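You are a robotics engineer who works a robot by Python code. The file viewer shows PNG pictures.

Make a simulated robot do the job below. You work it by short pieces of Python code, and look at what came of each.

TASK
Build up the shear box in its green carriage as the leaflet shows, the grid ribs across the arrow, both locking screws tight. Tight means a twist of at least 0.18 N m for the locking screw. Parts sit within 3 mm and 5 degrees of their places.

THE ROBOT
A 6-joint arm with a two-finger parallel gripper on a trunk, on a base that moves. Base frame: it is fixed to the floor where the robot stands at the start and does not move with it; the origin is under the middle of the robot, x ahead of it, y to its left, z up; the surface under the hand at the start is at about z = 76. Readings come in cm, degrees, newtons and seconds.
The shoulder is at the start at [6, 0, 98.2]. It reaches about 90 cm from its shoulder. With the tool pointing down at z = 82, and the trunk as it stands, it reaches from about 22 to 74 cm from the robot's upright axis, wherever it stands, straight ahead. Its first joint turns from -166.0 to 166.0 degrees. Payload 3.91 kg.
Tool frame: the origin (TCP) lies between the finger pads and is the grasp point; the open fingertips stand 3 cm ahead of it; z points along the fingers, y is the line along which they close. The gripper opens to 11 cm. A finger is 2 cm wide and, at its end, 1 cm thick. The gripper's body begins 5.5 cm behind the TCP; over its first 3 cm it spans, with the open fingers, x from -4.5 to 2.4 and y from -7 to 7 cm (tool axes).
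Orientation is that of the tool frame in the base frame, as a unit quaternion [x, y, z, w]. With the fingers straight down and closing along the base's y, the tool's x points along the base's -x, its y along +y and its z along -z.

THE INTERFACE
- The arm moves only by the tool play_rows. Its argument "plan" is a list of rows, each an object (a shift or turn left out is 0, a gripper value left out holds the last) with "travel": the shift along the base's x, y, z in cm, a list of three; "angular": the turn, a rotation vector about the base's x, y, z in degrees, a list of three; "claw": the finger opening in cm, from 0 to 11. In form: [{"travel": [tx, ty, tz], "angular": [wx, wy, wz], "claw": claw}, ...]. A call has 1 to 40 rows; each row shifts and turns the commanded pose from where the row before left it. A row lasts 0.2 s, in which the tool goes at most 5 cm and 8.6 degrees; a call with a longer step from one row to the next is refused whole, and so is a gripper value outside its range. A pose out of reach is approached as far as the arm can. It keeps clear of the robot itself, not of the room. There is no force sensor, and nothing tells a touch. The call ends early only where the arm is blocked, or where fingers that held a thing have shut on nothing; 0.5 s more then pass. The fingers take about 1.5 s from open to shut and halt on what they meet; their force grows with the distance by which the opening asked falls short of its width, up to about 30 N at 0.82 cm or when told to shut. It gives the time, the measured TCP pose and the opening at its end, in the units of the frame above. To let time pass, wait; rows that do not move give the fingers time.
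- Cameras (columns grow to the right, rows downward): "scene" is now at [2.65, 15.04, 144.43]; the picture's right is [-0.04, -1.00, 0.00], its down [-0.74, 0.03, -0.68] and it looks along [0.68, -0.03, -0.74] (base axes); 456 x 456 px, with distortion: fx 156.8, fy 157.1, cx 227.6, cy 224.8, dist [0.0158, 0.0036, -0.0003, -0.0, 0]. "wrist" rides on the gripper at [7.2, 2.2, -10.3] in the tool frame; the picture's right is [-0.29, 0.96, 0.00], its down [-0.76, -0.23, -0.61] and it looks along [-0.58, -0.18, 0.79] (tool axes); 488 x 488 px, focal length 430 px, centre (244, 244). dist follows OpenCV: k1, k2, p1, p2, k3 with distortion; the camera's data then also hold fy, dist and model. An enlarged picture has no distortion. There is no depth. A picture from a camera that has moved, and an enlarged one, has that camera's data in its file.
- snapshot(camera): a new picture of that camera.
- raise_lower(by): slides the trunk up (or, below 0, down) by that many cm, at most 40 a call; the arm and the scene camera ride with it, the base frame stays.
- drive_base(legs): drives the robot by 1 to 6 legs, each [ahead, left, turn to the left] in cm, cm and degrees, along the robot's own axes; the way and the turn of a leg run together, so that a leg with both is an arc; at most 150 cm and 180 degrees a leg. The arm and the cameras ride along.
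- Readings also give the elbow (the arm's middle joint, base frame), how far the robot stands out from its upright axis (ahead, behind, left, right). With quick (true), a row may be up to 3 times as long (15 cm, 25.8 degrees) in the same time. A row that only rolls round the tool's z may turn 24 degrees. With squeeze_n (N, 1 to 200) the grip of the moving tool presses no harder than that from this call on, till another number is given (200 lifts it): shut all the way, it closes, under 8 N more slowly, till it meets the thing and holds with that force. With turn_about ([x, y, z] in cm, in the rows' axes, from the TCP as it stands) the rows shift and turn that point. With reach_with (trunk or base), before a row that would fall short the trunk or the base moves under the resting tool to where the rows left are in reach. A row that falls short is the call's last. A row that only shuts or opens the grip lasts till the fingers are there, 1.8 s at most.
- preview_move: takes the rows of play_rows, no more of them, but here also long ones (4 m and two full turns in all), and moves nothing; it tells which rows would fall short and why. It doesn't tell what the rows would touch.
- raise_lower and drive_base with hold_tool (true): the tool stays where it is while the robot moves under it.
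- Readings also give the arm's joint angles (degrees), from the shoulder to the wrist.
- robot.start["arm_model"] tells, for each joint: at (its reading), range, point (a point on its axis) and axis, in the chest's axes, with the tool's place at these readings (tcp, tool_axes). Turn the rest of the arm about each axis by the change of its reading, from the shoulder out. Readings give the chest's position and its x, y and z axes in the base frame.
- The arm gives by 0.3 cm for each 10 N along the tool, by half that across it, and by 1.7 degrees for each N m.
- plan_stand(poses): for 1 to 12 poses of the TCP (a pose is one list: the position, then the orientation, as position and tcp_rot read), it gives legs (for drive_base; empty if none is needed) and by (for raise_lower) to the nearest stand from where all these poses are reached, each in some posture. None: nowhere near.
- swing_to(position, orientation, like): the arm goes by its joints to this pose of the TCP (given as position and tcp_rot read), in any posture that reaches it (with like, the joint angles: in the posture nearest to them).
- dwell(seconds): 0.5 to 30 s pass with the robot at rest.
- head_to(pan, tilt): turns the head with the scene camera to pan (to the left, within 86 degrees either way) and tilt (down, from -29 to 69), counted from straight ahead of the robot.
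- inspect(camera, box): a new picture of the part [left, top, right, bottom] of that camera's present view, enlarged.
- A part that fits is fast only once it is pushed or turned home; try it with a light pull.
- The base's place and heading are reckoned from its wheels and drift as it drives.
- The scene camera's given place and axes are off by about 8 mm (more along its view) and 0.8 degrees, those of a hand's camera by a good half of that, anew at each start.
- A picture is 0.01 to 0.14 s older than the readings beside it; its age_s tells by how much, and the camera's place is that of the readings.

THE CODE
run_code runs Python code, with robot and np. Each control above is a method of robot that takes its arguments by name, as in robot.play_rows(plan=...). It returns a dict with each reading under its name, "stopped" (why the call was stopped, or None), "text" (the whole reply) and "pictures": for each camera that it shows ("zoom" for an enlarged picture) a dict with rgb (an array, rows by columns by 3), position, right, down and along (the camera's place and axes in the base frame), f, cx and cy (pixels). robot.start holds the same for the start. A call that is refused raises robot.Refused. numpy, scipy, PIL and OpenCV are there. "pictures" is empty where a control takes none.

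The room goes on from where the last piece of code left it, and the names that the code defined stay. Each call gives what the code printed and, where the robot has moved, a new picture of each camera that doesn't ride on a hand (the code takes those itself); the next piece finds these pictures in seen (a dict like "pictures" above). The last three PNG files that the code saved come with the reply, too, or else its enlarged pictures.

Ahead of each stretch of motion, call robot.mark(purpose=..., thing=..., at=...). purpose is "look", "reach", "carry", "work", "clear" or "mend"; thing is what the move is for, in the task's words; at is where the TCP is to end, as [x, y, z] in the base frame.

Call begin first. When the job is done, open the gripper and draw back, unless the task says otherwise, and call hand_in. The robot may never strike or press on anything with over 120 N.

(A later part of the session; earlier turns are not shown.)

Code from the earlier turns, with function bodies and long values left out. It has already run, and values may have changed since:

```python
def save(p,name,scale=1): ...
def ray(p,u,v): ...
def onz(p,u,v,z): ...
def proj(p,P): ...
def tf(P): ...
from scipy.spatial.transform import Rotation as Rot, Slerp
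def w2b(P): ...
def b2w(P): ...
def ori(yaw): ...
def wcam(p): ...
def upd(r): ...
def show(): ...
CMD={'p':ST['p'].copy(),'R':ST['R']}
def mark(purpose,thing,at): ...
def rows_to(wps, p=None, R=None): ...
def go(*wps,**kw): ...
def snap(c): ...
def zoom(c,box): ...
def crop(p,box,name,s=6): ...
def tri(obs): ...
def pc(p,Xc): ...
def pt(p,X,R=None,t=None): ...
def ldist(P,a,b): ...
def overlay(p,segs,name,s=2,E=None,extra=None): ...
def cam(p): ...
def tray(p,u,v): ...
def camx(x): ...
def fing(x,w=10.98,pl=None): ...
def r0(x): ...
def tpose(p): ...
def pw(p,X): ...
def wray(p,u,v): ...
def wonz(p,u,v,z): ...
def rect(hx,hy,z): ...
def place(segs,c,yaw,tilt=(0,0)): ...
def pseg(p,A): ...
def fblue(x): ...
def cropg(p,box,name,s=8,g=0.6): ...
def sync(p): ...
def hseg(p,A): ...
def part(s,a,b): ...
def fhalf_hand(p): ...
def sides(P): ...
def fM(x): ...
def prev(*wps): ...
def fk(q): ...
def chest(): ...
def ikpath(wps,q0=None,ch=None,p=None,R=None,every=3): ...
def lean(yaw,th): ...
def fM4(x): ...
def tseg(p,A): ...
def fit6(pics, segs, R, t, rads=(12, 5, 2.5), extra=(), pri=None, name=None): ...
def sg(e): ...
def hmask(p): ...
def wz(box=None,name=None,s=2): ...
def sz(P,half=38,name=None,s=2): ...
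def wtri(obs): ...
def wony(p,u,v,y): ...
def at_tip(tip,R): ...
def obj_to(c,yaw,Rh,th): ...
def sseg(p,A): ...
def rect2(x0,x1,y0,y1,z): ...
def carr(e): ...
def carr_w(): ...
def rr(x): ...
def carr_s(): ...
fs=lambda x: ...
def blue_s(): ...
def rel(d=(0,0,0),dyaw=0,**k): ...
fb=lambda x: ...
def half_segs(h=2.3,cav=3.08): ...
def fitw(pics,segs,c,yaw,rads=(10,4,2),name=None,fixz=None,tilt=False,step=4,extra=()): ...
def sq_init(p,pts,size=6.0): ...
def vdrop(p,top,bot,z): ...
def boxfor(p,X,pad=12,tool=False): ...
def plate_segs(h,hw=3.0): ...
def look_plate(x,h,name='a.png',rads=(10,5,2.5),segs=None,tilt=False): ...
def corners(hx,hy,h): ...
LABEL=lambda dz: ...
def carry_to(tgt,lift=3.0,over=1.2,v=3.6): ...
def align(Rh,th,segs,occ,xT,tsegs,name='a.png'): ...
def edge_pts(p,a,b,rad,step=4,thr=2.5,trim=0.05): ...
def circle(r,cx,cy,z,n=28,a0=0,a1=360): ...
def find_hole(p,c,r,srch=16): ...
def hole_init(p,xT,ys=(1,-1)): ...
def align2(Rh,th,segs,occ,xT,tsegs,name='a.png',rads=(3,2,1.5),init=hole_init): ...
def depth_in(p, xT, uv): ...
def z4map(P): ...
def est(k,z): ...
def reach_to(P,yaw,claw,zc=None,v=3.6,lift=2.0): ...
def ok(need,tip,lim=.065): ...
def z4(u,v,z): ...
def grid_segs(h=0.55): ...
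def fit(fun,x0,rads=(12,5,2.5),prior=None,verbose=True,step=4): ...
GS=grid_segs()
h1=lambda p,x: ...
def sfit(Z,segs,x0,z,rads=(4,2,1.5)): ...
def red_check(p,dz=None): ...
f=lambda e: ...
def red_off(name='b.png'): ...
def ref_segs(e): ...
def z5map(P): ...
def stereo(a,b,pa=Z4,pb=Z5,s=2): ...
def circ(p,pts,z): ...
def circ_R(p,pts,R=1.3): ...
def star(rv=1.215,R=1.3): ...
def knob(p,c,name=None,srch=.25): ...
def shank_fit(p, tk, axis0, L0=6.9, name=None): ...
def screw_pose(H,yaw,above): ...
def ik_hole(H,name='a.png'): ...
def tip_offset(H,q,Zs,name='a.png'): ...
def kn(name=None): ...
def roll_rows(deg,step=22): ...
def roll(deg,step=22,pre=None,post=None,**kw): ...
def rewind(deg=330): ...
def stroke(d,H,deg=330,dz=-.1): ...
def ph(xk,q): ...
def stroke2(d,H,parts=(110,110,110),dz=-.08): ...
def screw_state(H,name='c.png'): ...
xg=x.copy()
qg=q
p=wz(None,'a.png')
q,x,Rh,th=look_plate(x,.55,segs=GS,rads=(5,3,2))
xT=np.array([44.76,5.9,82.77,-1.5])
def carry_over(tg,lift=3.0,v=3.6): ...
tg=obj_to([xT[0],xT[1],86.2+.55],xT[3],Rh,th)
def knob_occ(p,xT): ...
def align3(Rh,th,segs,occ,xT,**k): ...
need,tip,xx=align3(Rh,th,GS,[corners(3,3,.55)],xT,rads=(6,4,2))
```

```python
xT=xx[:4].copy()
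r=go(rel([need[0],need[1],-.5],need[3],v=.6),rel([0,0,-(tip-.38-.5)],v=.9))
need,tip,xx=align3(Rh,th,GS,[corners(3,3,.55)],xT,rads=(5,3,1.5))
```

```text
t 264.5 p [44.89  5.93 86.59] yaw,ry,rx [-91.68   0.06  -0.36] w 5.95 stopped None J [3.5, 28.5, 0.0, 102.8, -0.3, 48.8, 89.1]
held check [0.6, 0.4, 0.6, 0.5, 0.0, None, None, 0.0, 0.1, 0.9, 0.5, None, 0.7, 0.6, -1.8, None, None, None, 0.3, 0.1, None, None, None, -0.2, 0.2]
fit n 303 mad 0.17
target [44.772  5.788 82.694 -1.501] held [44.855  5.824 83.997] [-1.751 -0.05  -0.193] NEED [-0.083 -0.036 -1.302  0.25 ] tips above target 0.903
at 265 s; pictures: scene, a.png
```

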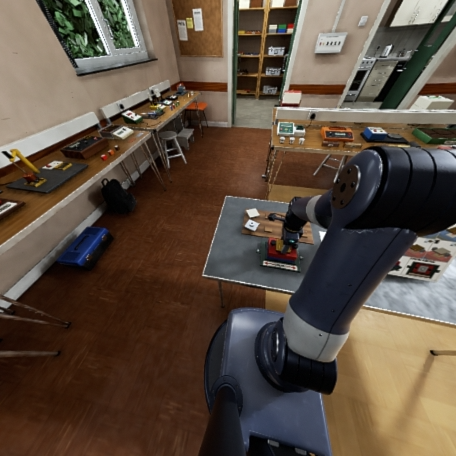

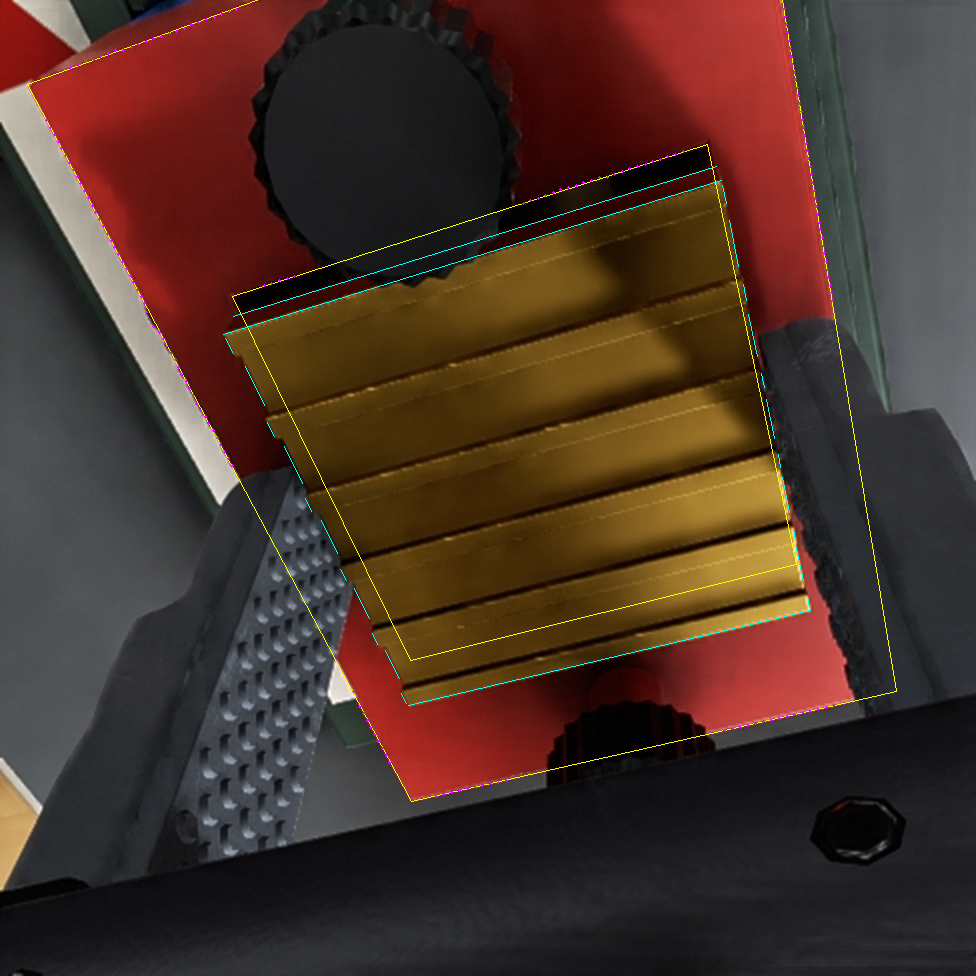

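```python
xT=xx[:4].copy()
need,tip,xx=align3(Rh,th,GS,[corners(3,3,.55)],xT,rads=(5,3,1.5))
r=go(rel([need[0]*1.3,need[1]*1.2,-(tip-.3)*.6],need[3],v=.4),rel([0,0,-(tip-.3)*.4],v=.3))
need,tip,xx=align3(Rh,th,GS,[corners(3,3,.55)],xT,rads=(5,3,1.5))
```

```text
held check [0.6, 0.3, 0.6, 0.5, 0.0, None, None, 0.0, 0.2, 0.9, 0.5, None, 0.7, 0.6, -1.8, None, None, None, 0.3, 0.2, None, None, None, -0.1, 0.2]
fit n 301 mad 0.16
target [44.773  5.787 82.694 -1.487] held [44.855  5.824 83.997] [-1.751 -0.05  -0.193] NEED [-0.082 -0.037 -1.303  0.264] tips above target 0.904
t 265.2 p [44.84  5.93 86.4 ] yaw,ry,rx [-91.68   0.06  -0.36] w 5.95 stopped None J [3.5, 28.7, 0.0, 102.9, -0.3, 48.4, 89.1]
held check [0.6, 0.3, 0.6, -0.4, -0.1, None, None, 0.1, 0.2, 0.9, 0.4, None, 0.6, 0.6, -1.8, None, None, None, 0.5, 0.2, None, None, None, 0.5, 0.2]
fit n 299 mad 0.14
target [44.738  5.867 82.739 -1.473] held [44.791  5.887 83.815] [-1.704  0.03  -0.151] NEED [-0.052 -0.019 -1.076  0.231] tips above target 0.677
at 265 s; pictures: scene, a.png
```

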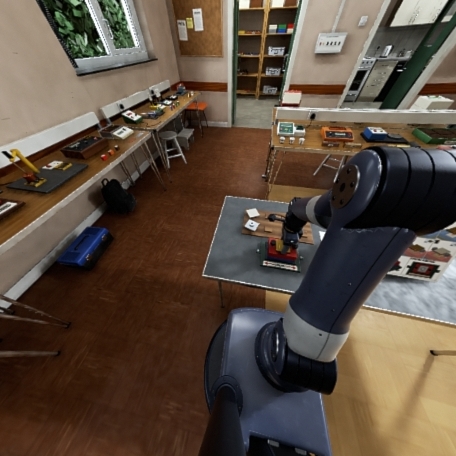

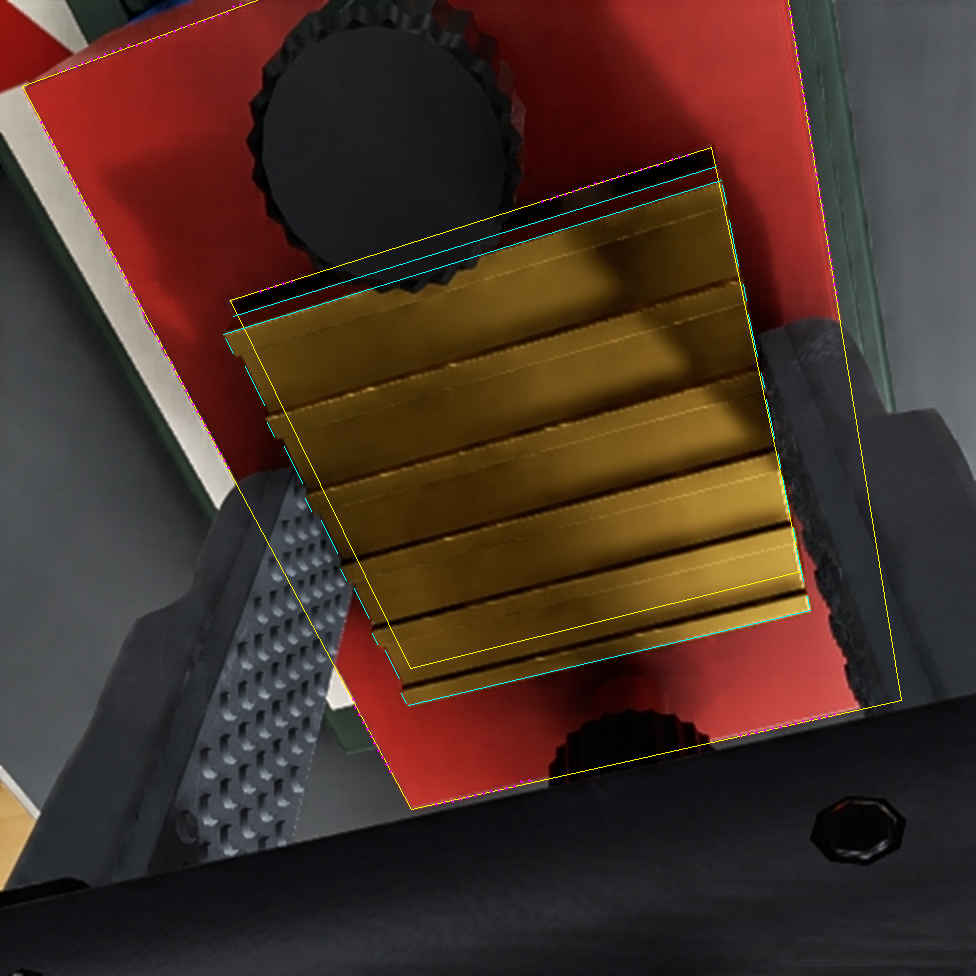

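```python
dxy=[need[0]*1.1,need[1]]
r=go(rel([*dxy,-.3],need[3],v=.4),rel([*dxy,-(tip-.09)],need[3],v=.2))
need,tip,xx=align3(Rh,th,GS,[corners(3,3,.55)],xT,rads=(5,3,1.5));print(ok(need,tip))
```

```text
t 266.1 p [44.81  6.   85.93] yaw,ry,rx [-91.68   0.06  -0.36] w 5.95 stopped None J [3.4, 29.4, 0.0, 103.2, -0.3, 47.5, 89.2]
held check [0.6, 0.4, 0.2, -0.4, -0.1, None, None, 0.1, 0.3, 0.7, 0.3, None, 0.6, 0.6, -1.8, None, None, None, 0.4, 0.3, None, None, None, 0.8, 0.3]
fit n 231 mad 0.16
target [44.828  5.795 82.742 -1.584] held [44.842  5.889 83.299] [-1.724  0.004 -0.189] NEED [-0.014 -0.094 -0.557  0.141] tips above target 0.158
False
at 266 s; pictures: scene, a.png
```

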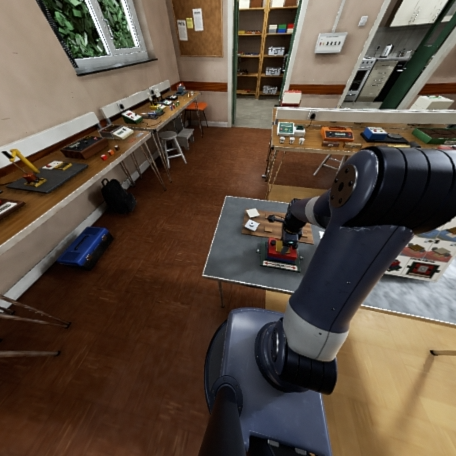

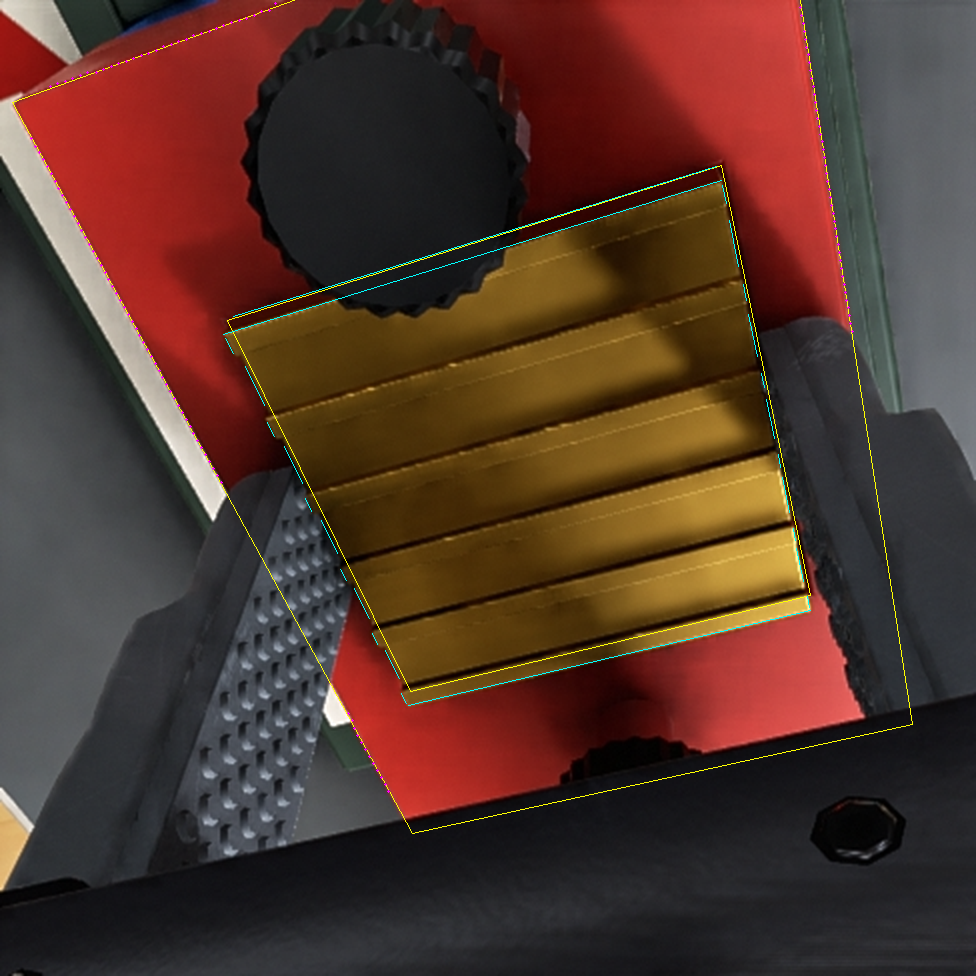

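```python
r=go(rel([0,-.11,0]),rel([0,-.11,-.07]))
need,tip,xx=align3(Rh,th,GS,[corners(3,3,.55)],xT,rads=(5,3,1.5));print(ok(need,tip))
Zs=sz(xT[:3],half=14);cropg(Zs,(0,0,456,456),'b.png',2,.8)
```

```text
t 266.8 p [44.76  6.01 85.86] yaw,ry,rx [-91.68   0.06  -0.36] w 5.95 stopped None J [3.5, 29.3, 0.0, 103.4, -0.3, 47.3, 89.1]
held check [0.6, 0.3, 0.5, -0.5, -0.1, None, None, 0.2, 0.4, 0.7, 0.4, None, 0.6, 0.8, -1.8, None, None, None, 0.4, 0.4, None, None, None, 0.1, 0.4]
fit n 232 mad 0.16
target [44.716  5.883 82.709 -1.565] held [44.663  5.902 83.22 ] [-1.748 -0.034 -0.175] NEED [ 0.053 -0.019 -0.511  0.183] tips above target 0.112
True
at 267 s; pictures: scene, a.png, b.png
```

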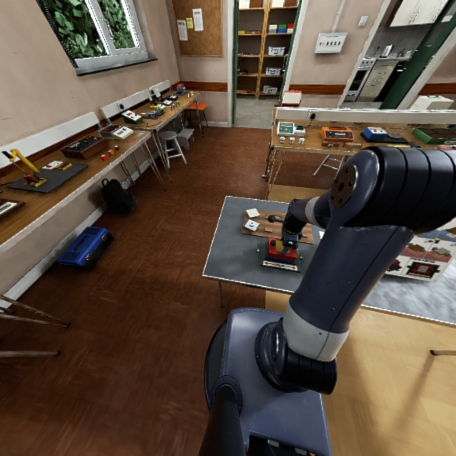

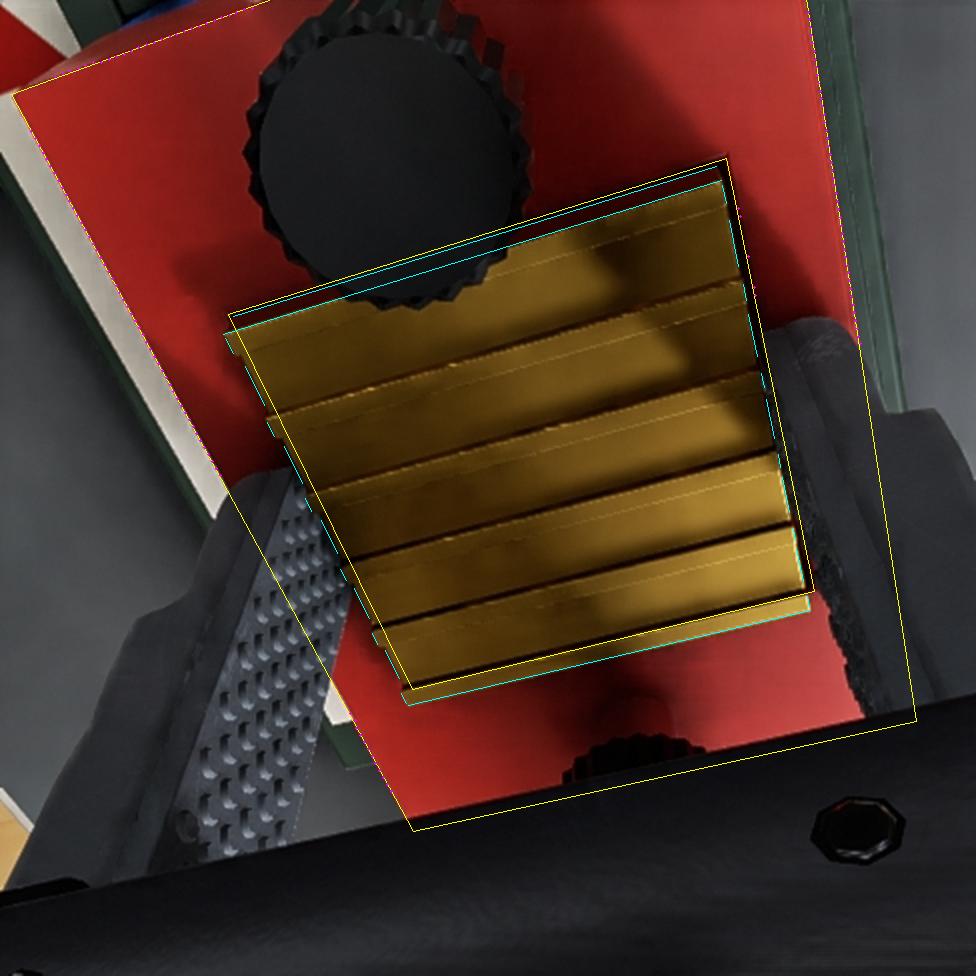

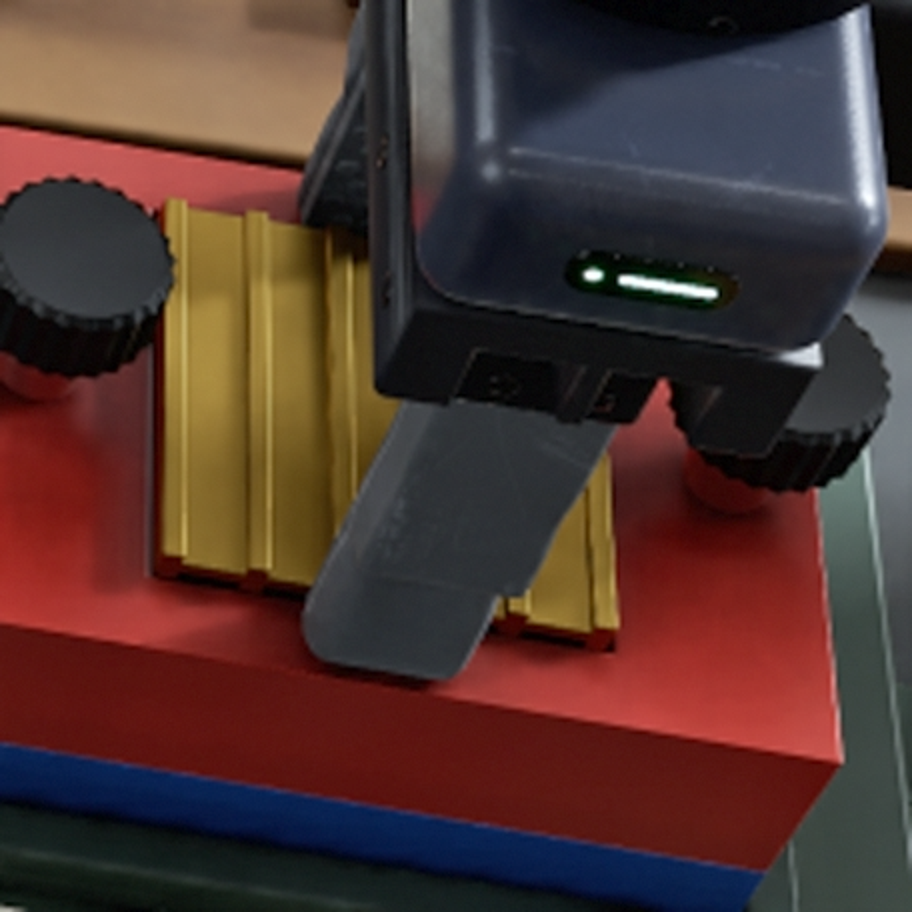

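```python
mark('clear','grid plate',CMD['p'])
r=go(dict(claw=7.4))
def seat_check(segs,h,dz,yaw_off=0,name='a.png',rads=(8,4,2)):
    p=wz();p2=wz([40,0,400,360])
    for q in(p,p2): q['occ']=knob_occ(q,xT)
    xr=fitw([p,p2],half_segs(),xT[:3],xT[3],rads=(5,3,1.5))
    xp=fitw([p2],segs,xr[:3]+[0,0,dz],xr[3]+yaw_off,rads=rads,name=name,tilt=True)
    print('red',xr[:4],'part',xp,'rel',xp[:4]-xr[:4]);return p,p2,xr,xp
p=wz(None,'a.png');p['occ']=knob_occ(p,xT);xr=fitw([p],half_segs(),xT[:3],xT[3],rads=(5,3,1.5));print(xr)
Zs=sz(xT[:3],half=14);cropg(Zs,(0,0,456,456),'b.png',2,.8)
p2=wz([100,40,380,320]);cropg(p2,(0,0,488,488),'a.png',2,.6)
```

```text
t 267.5 p [44.83  5.95 85.82] yaw,ry,rx [-91.32   0.11  -0.2 ] w 7.45 stopped None J [3.6, 29.4, 0.0, 103.3, -0.4, 47.4, 88.6]
fit n 220 mad 0.15
[44.791  5.917 82.72  -1.445  0.     0.   ]
at 268 s; pictures: scene, b.png, a.png
```

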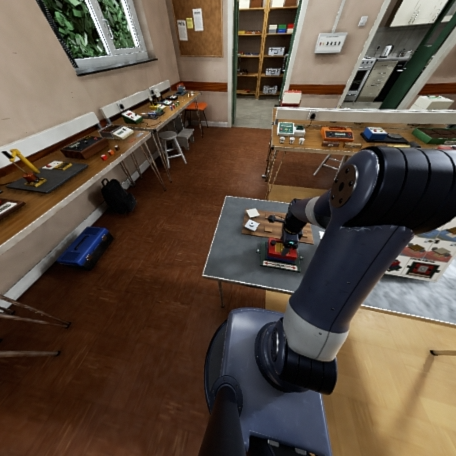

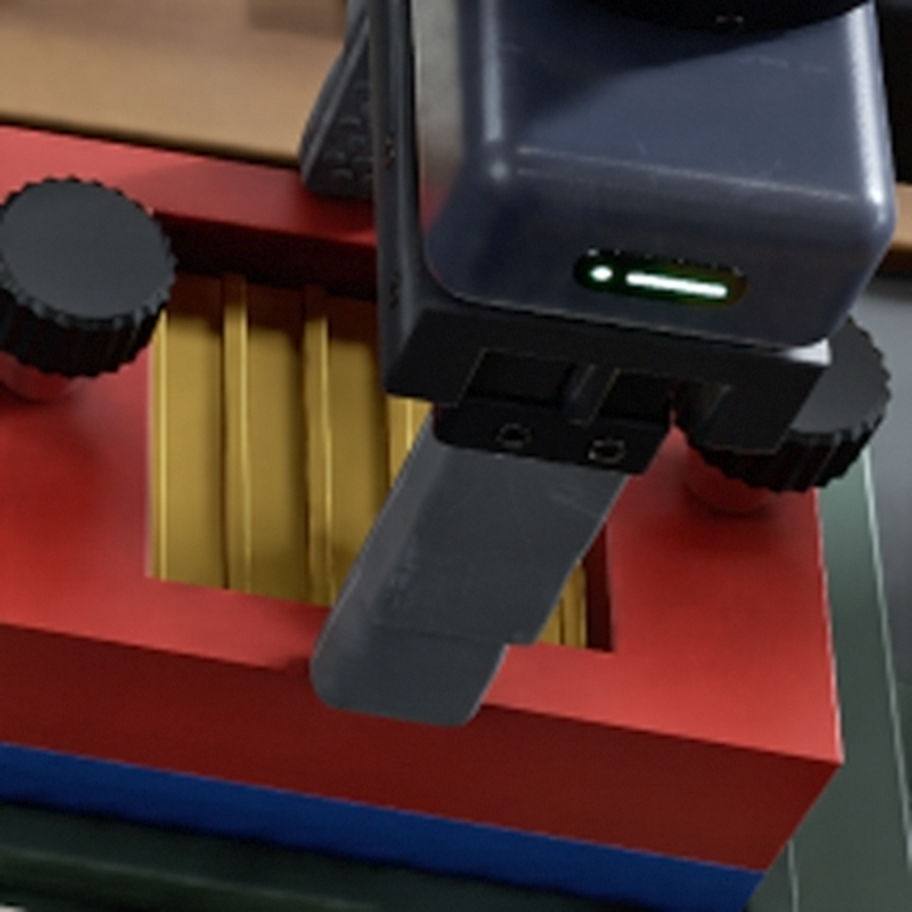

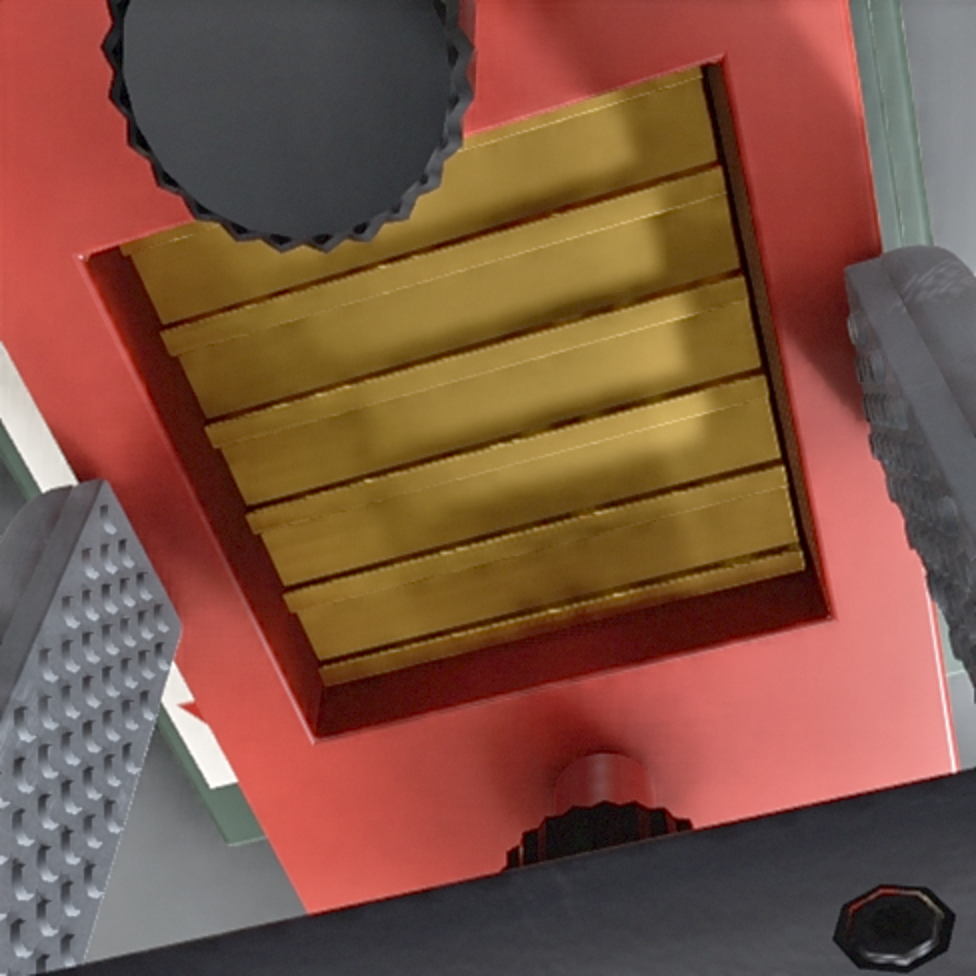

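```python
print(depth_in(p2,xr,(322,687)),depth_in(p2,xr,(803,570)))
def reach_from_box(P,yaw,claw):
    p0=CMD['p'].copy();P=np.array(P,float);d=P-p0;d[2]=0;u=d/np.linalg.norm(d);sl=Slerp([0,1],Rot.concatenate([CMD['R'],ori(yaw)]))
    A=p0.copy();A[2]=89.2;B=p0+u*2.2;B[2]=90.2;M=p0+u*8;M[2]=89.9;Cc=P-u*2+[0,0,2.0]
    return go(dict(p=A,v=1.3),dict(p=B,R=sl(.08),v=2.5,claw=claw),dict(p=M,R=sl(.35),v=3.4),dict(p=Cc,R=sl(.95),v=3.6),dict(p=P,yaw=yaw,v=1.5))
c,yw=est('stoneB',78.3);sync(p2)
mark('reach','porous stone',c+[0,0,2.63])
r=reach_from_box(c+[-.1,.2,5.0],yw-90,7.6)
q,x,Rh,th=look_plate([*(c+[-.1,.2,0]),yw],.5,segs=rect(3,3,0))
```

```text
[-3.087 -3.02  -0.994] [ 2.892 -3.02  -0.975]
t 270.9 p [68.81 20.7  83.15] yaw,ry,rx [-64.28   0.17  -0.19] w 7.45 stopped None J [-11.0, 65.4, 0.0, 41.0, -0.2, 73.8, 75.8]
fit n 139 mad 0.32
fit n 234 mad 0.06
world [68.665 20.568 78.305 25.979  0.     0.   ] in tool [ 0.016 -0.146  4.861] depth -1.861 rel [90.224  0.096  0.233]
at 271 s; pictures: scene, a.png
```

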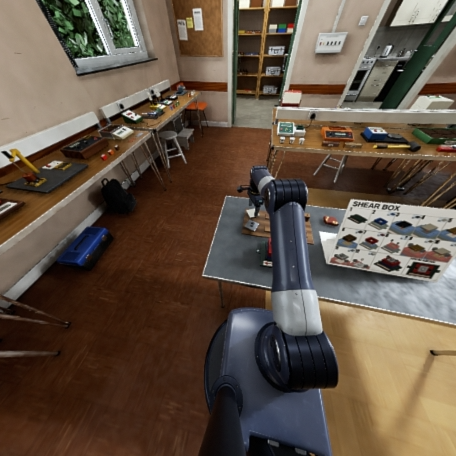

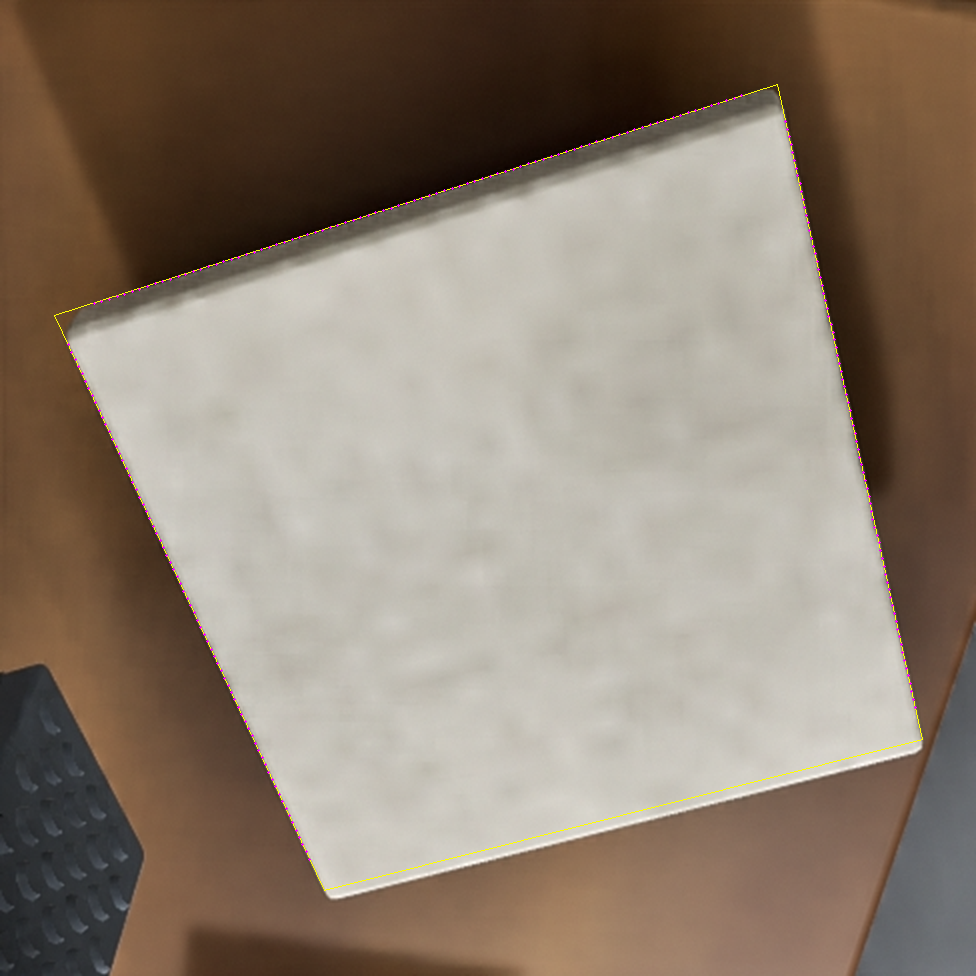

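```python
p2['occ']=knob_occ(p2,xT);p2.pop('mask',None)
GS2=[s for i,s in enumerate(GS) if i not in(1,2) and max(np.array(s)[:,1])<2.5]
xp=fitw([p2],GS2,xr[:3]+[-.05,0,-1.0],xr[3],rads=(5,3,2),name='b.png',tilt=True);print('grid rel',xp[:4]-xr[:4],xp[4:])
x0=x.copy();x0[:3]+=Rot.from_euler('z',x[3],degrees=True).apply([0,-.13,0])
q,x,Rh,th=look_plate(x0,.5,segs=rect(3,3,0),rads=(3,2.5,2))
```

```text
fit n 123 mad 0.17
grid rel [-0.079 -0.09  -1.102  0.149] [-0.062 -0.305]
fit n 135 mad 0.09
fit n 304 mad 0.08
world [68.723 20.452 78.308 25.984 -0.    -0.   ] in tool [-0.115 -0.144  4.857] depth -1.857 rel [90.23   0.096  0.233]
at 271 s; pictures: b.png, a.png
```

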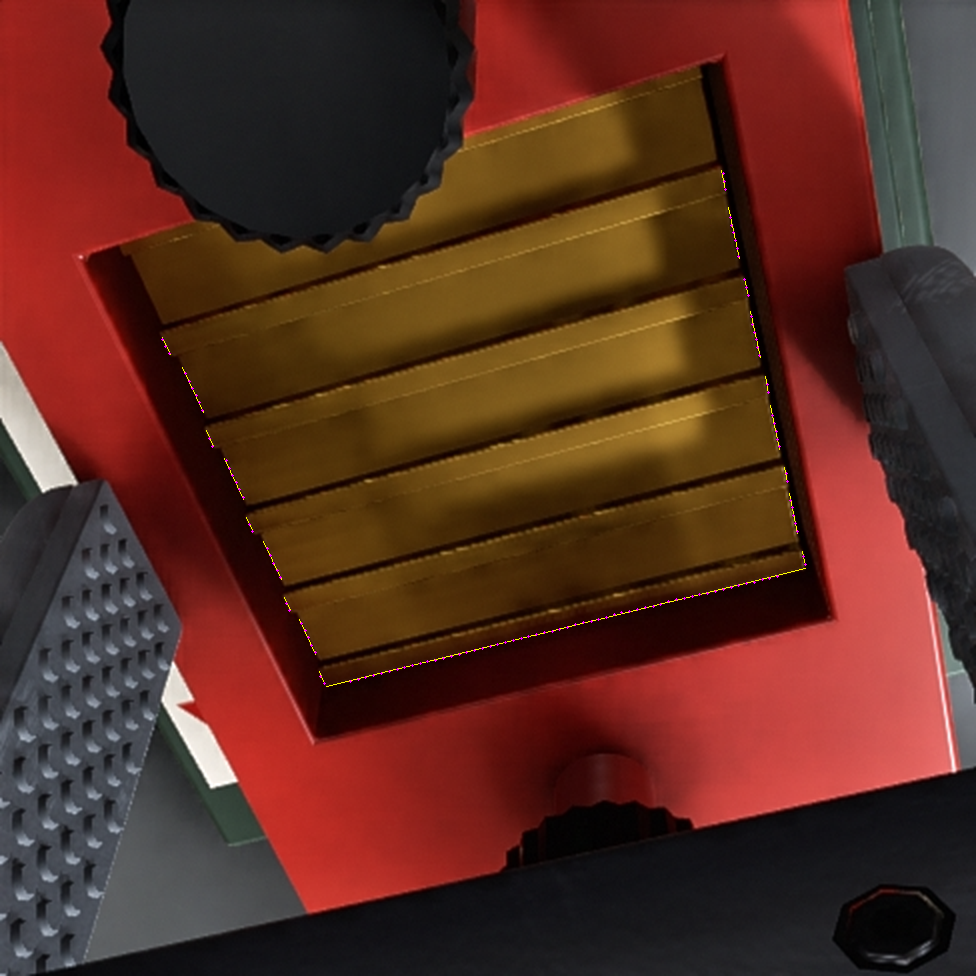

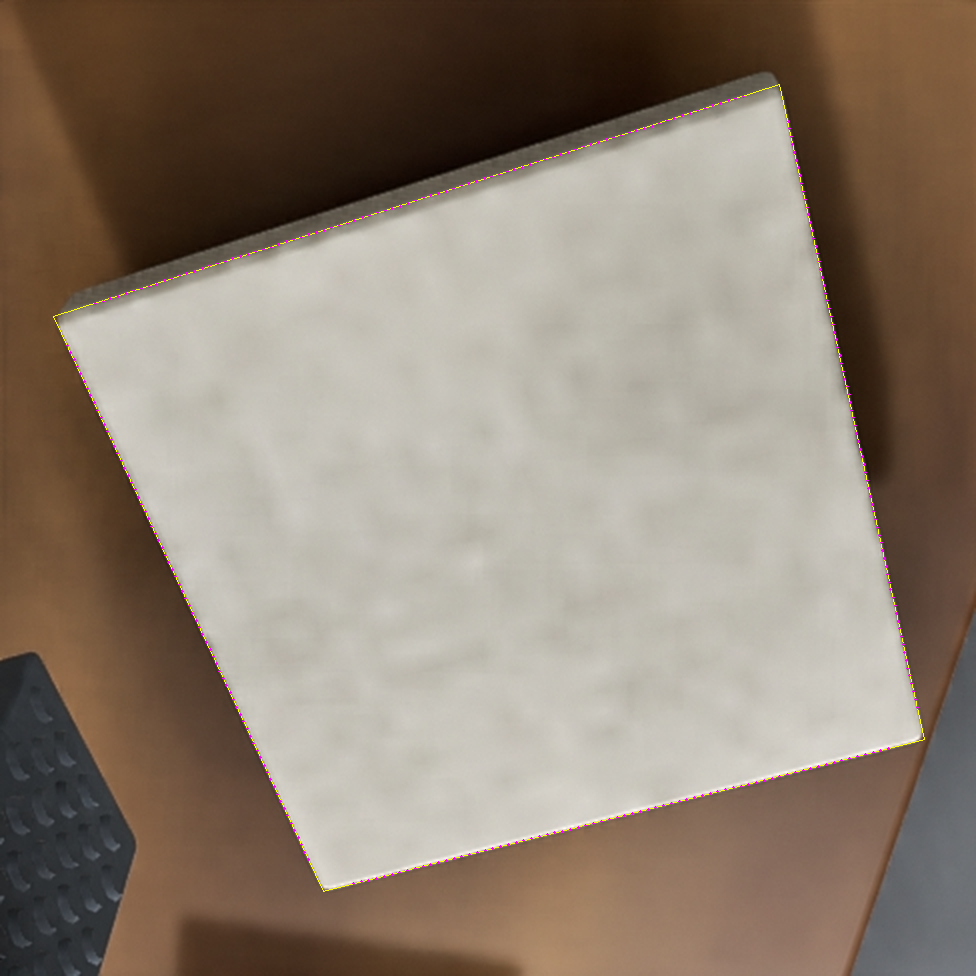

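```python
xs=x.copy();sync(q)
Pcap1=wz(None,'b.png')
r=go(dict(p=xs[:3]+[0,0,3.8],yaw=xs[3]-90,v=1.3),dict(p=xs[:3]+[0,0,2.62],v=.7))
q,x,Rh,th=look_plate(xs,.5,segs=rect(3,3,0),rads=(4,2.5,2))
if .28<3-th[2]<.5 and abs(th[1])<.2:
    r=go(dict(claw=0),squeeze_n=15)
    q,x,Rh,th=look_plate(x,.5,segs=rect(3,3,0),rads=(4,2.5,2));sync(q)
```

```text
t 271.8 p [68.79 20.56 81.02] yaw,ry,rx [-63.71  -0.08   0.33] w 7.45 stopped None J [-10.7, 66.5, 0.0, 42.7, 0.3, 70.6, 74.9]
fit n 151 mad 0.09
fit n 305 mad 0.16
world [68.731 20.466 78.378 26.061 -0.    -0.   ] in tool [0.001 0.012 2.671] depth 0.329 rel [89.737 -0.229 -0.224]
t 272.7 p [68.82 20.57 81.04] yaw,ry,rx [-63.63   0.08   0.14] w 5.95 stopped None J [-10.8, 66.7, 0.0, 42.3, 0.2, 71.0, 74.9]
fit n 110 mad 0.08
fit n 228 mad 0.12
world [68.756 20.462 78.311 26.227 -0.    -0.   ] in tool [0.034 0.017 2.683] depth 0.317 rel [89.884 -0.193 -0.036]
at 273 s; pictures: scene, b.png, a.png
```

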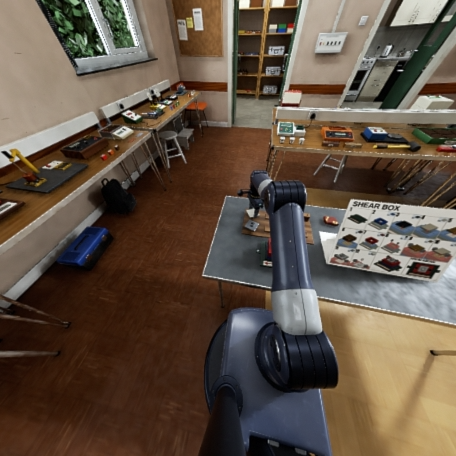

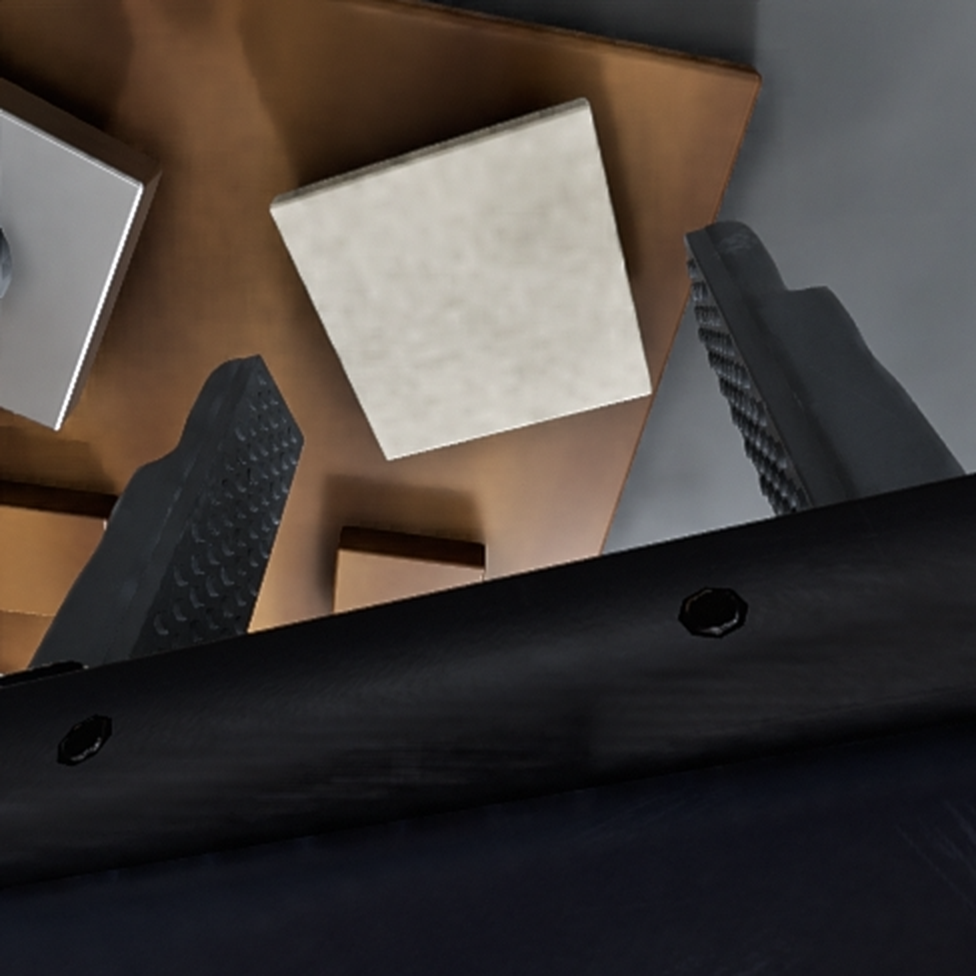

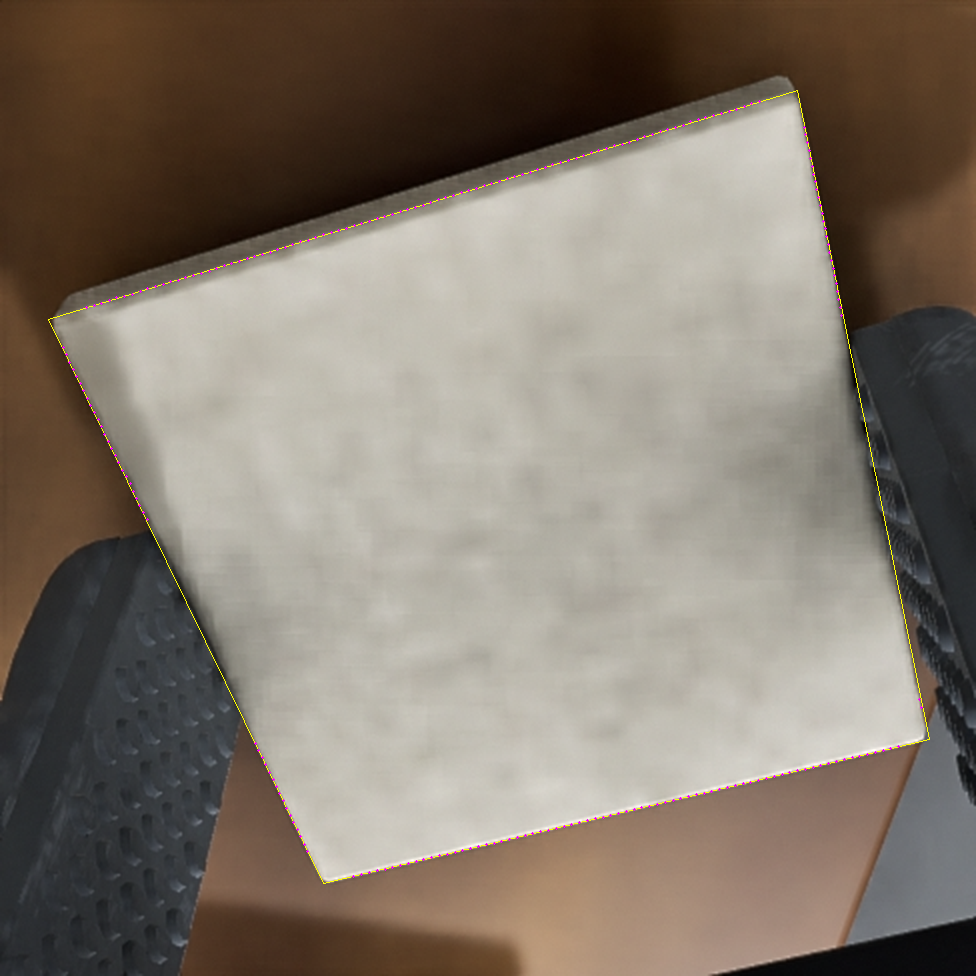

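```python
xT=np.array([44.76,5.87,82.73,-1.5]);SS=rect(3,3,0);OC=[corners(3,3,.5)]
tg=obj_to([xT[0]-.05,xT[1]-.05,86.2+.5],xT[3],Rh,th)
mark('carry','porous stone',[xT[0],xT[1],85.85])
r=carry_over(tg,lift=3.6)
need,tip,xx=align3(Rh,th,SS,OC,xT,rads=(6,4,2))
```

```text
t 275.9 p [44.51  5.69 89.61] yaw,ry,rx [-91.43   0.11  -0.2 ] w 5.93 stopped None J [4.0, 24.9, 0.0, 101.8, -0.2, 53.3, 88.1]
held check [0.4, -0.0, 0.2, -0.2]
fit n 208 mad 0.17
target [44.676  5.864 82.765 -1.553] held [44.545  5.653 86.849] [-1.545  0.059 -0.364] NEED [ 0.13   0.211 -4.084 -0.008] tips above target 3.767
at 276 s; pictures: scene, a.png
```

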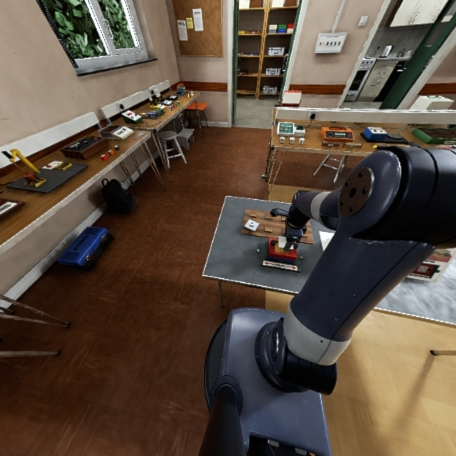

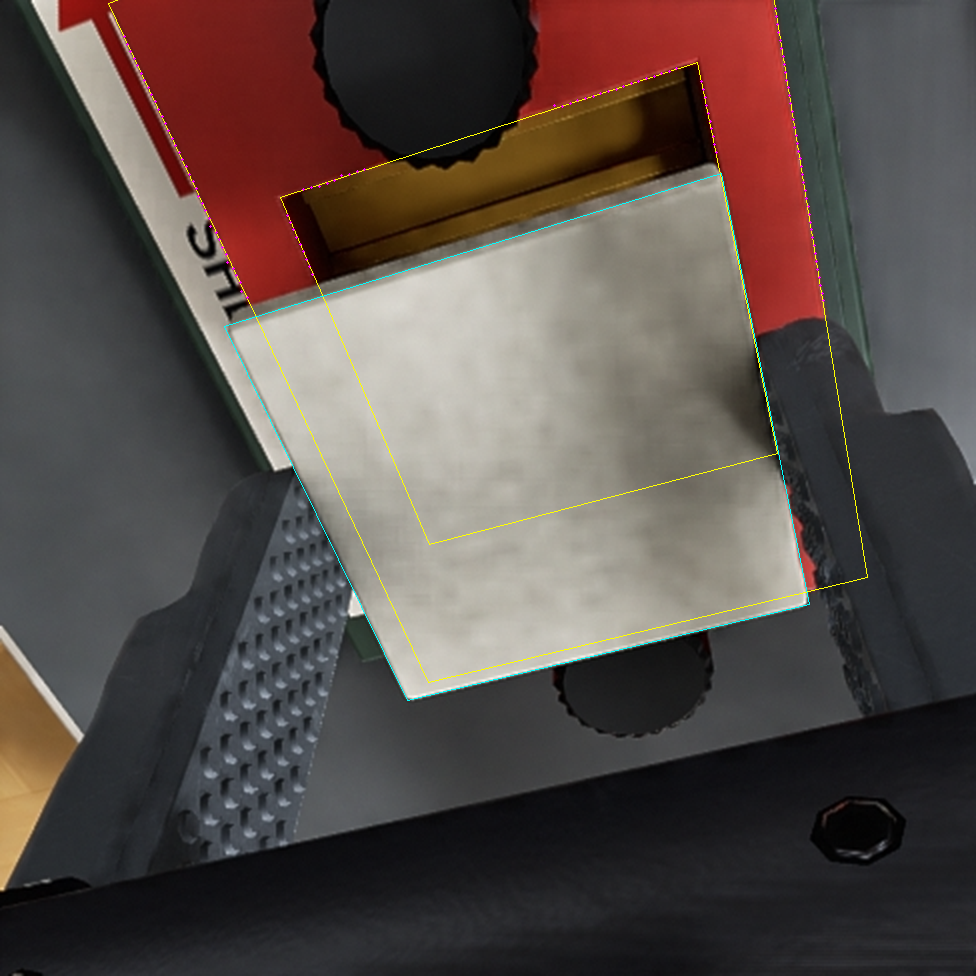

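```python
dxy=[need[0],need[1]]
r=go(rel([*dxy,-.5],need[3],v=.6),rel([*dxy,-(tip-.42)],need[3],v=.9))
need,tip,xx=align3(Rh,th,SS,OC,xT,rads=(5,3,1.5))
```

```text
t 277.3 p [44.67  5.92 86.18] yaw,ry,rx [-91.43  -0.32   0.35] w 5.93 stopped None J [3.9, 28.9, 0.0, 103.4, 0.5, 47.4, 87.7]
held check [0.2, 0.4, -0.1, 0.1]
fit n 237 mad 0.21
target [44.745  5.854 83.026 -1.64 ] held [44.647  5.899 83.425] [-1.556 -0.252  0.2  ] NEED [ 0.098 -0.045 -0.399 -0.084] tips above target 0.082
at 277 s; pictures: scene, a.png
```

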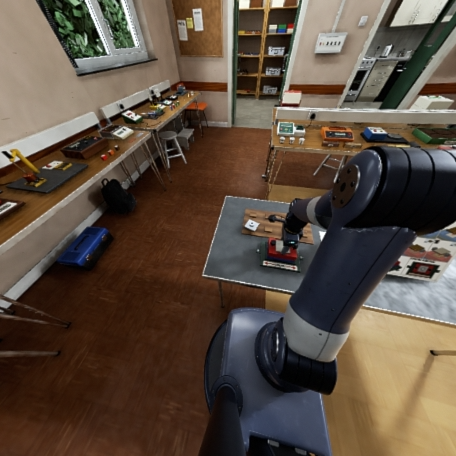

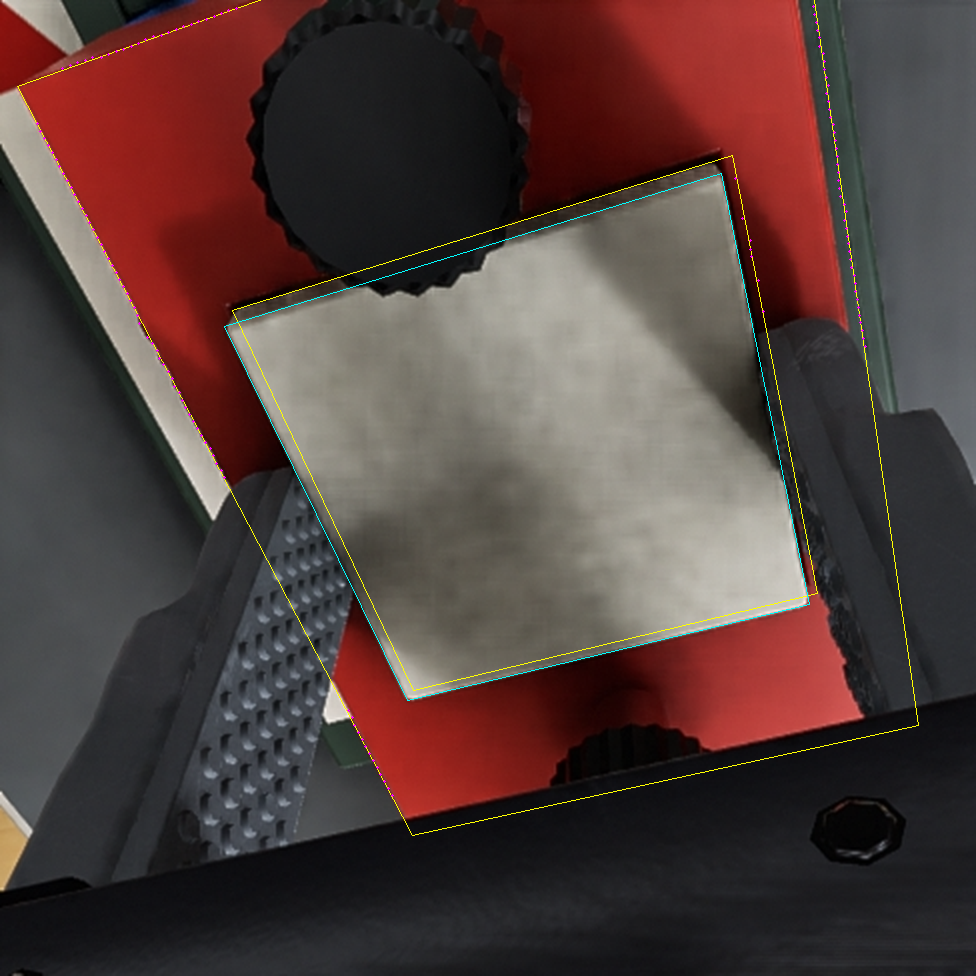

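```python
def redinit(p,xT):
    im=np.asarray(p['rgb'],float);rr=np.clip((im[...,0]-np.maximum(im[...,1],im[...,2]))/(im[...,0]+12)*1.8,0,1)*255
    q=dict(p);q={k:v for k,v in q.items() if not(isinstance(v,np.ndarray) and v.ndim>=2 and v.shape[0]>400) and k not in('grad',)};q['rgb']=np.repeat(rr[...,None],3,2).astype(np.uint8)
    return fitw([q],half_segs()[:4],xT[:3],xT[3],rads=(14,8,4))
def align3(Rh,th,segs,occ,xT,**k):
    p=wz();ko=[Rh.inv().apply(o-th) for o in knob_occ(p,xT)]
    return align2(Rh,th,segs,occ+ko,xT,half_segs(),init=redinit,**k)
print(np.array(half_segs()[:4]).round(2).tolist())
need,tip,xx=align3(Rh,th,SS,OC,xT,rads=(3,2,1.5))
```

```text
[[[-4.2, -6.0, 0.0], [4.2, -6.0, 0.0]], [[4.2, -6.0, 0.0], [4.2, 6.0, 0.0]], [[4.2, 6.0, 0.0], [-4.2, 6.0, 0.0]], [[-4.2, 6.0, 0.0], [-4.2, -6.0, 0.0]]]
held check [0.2, 0.4, -0.1, 0.1]
fit n 121 mad 0.16
fit n 230 mad 0.15
target [44.629  6.014 82.763 -1.643] held [44.647  5.899 83.425] [-1.556 -0.252  0.2  ] NEED [-0.018  0.114 -0.662 -0.087] tips above target 0.345
at 277 s; pictures: a.png
```

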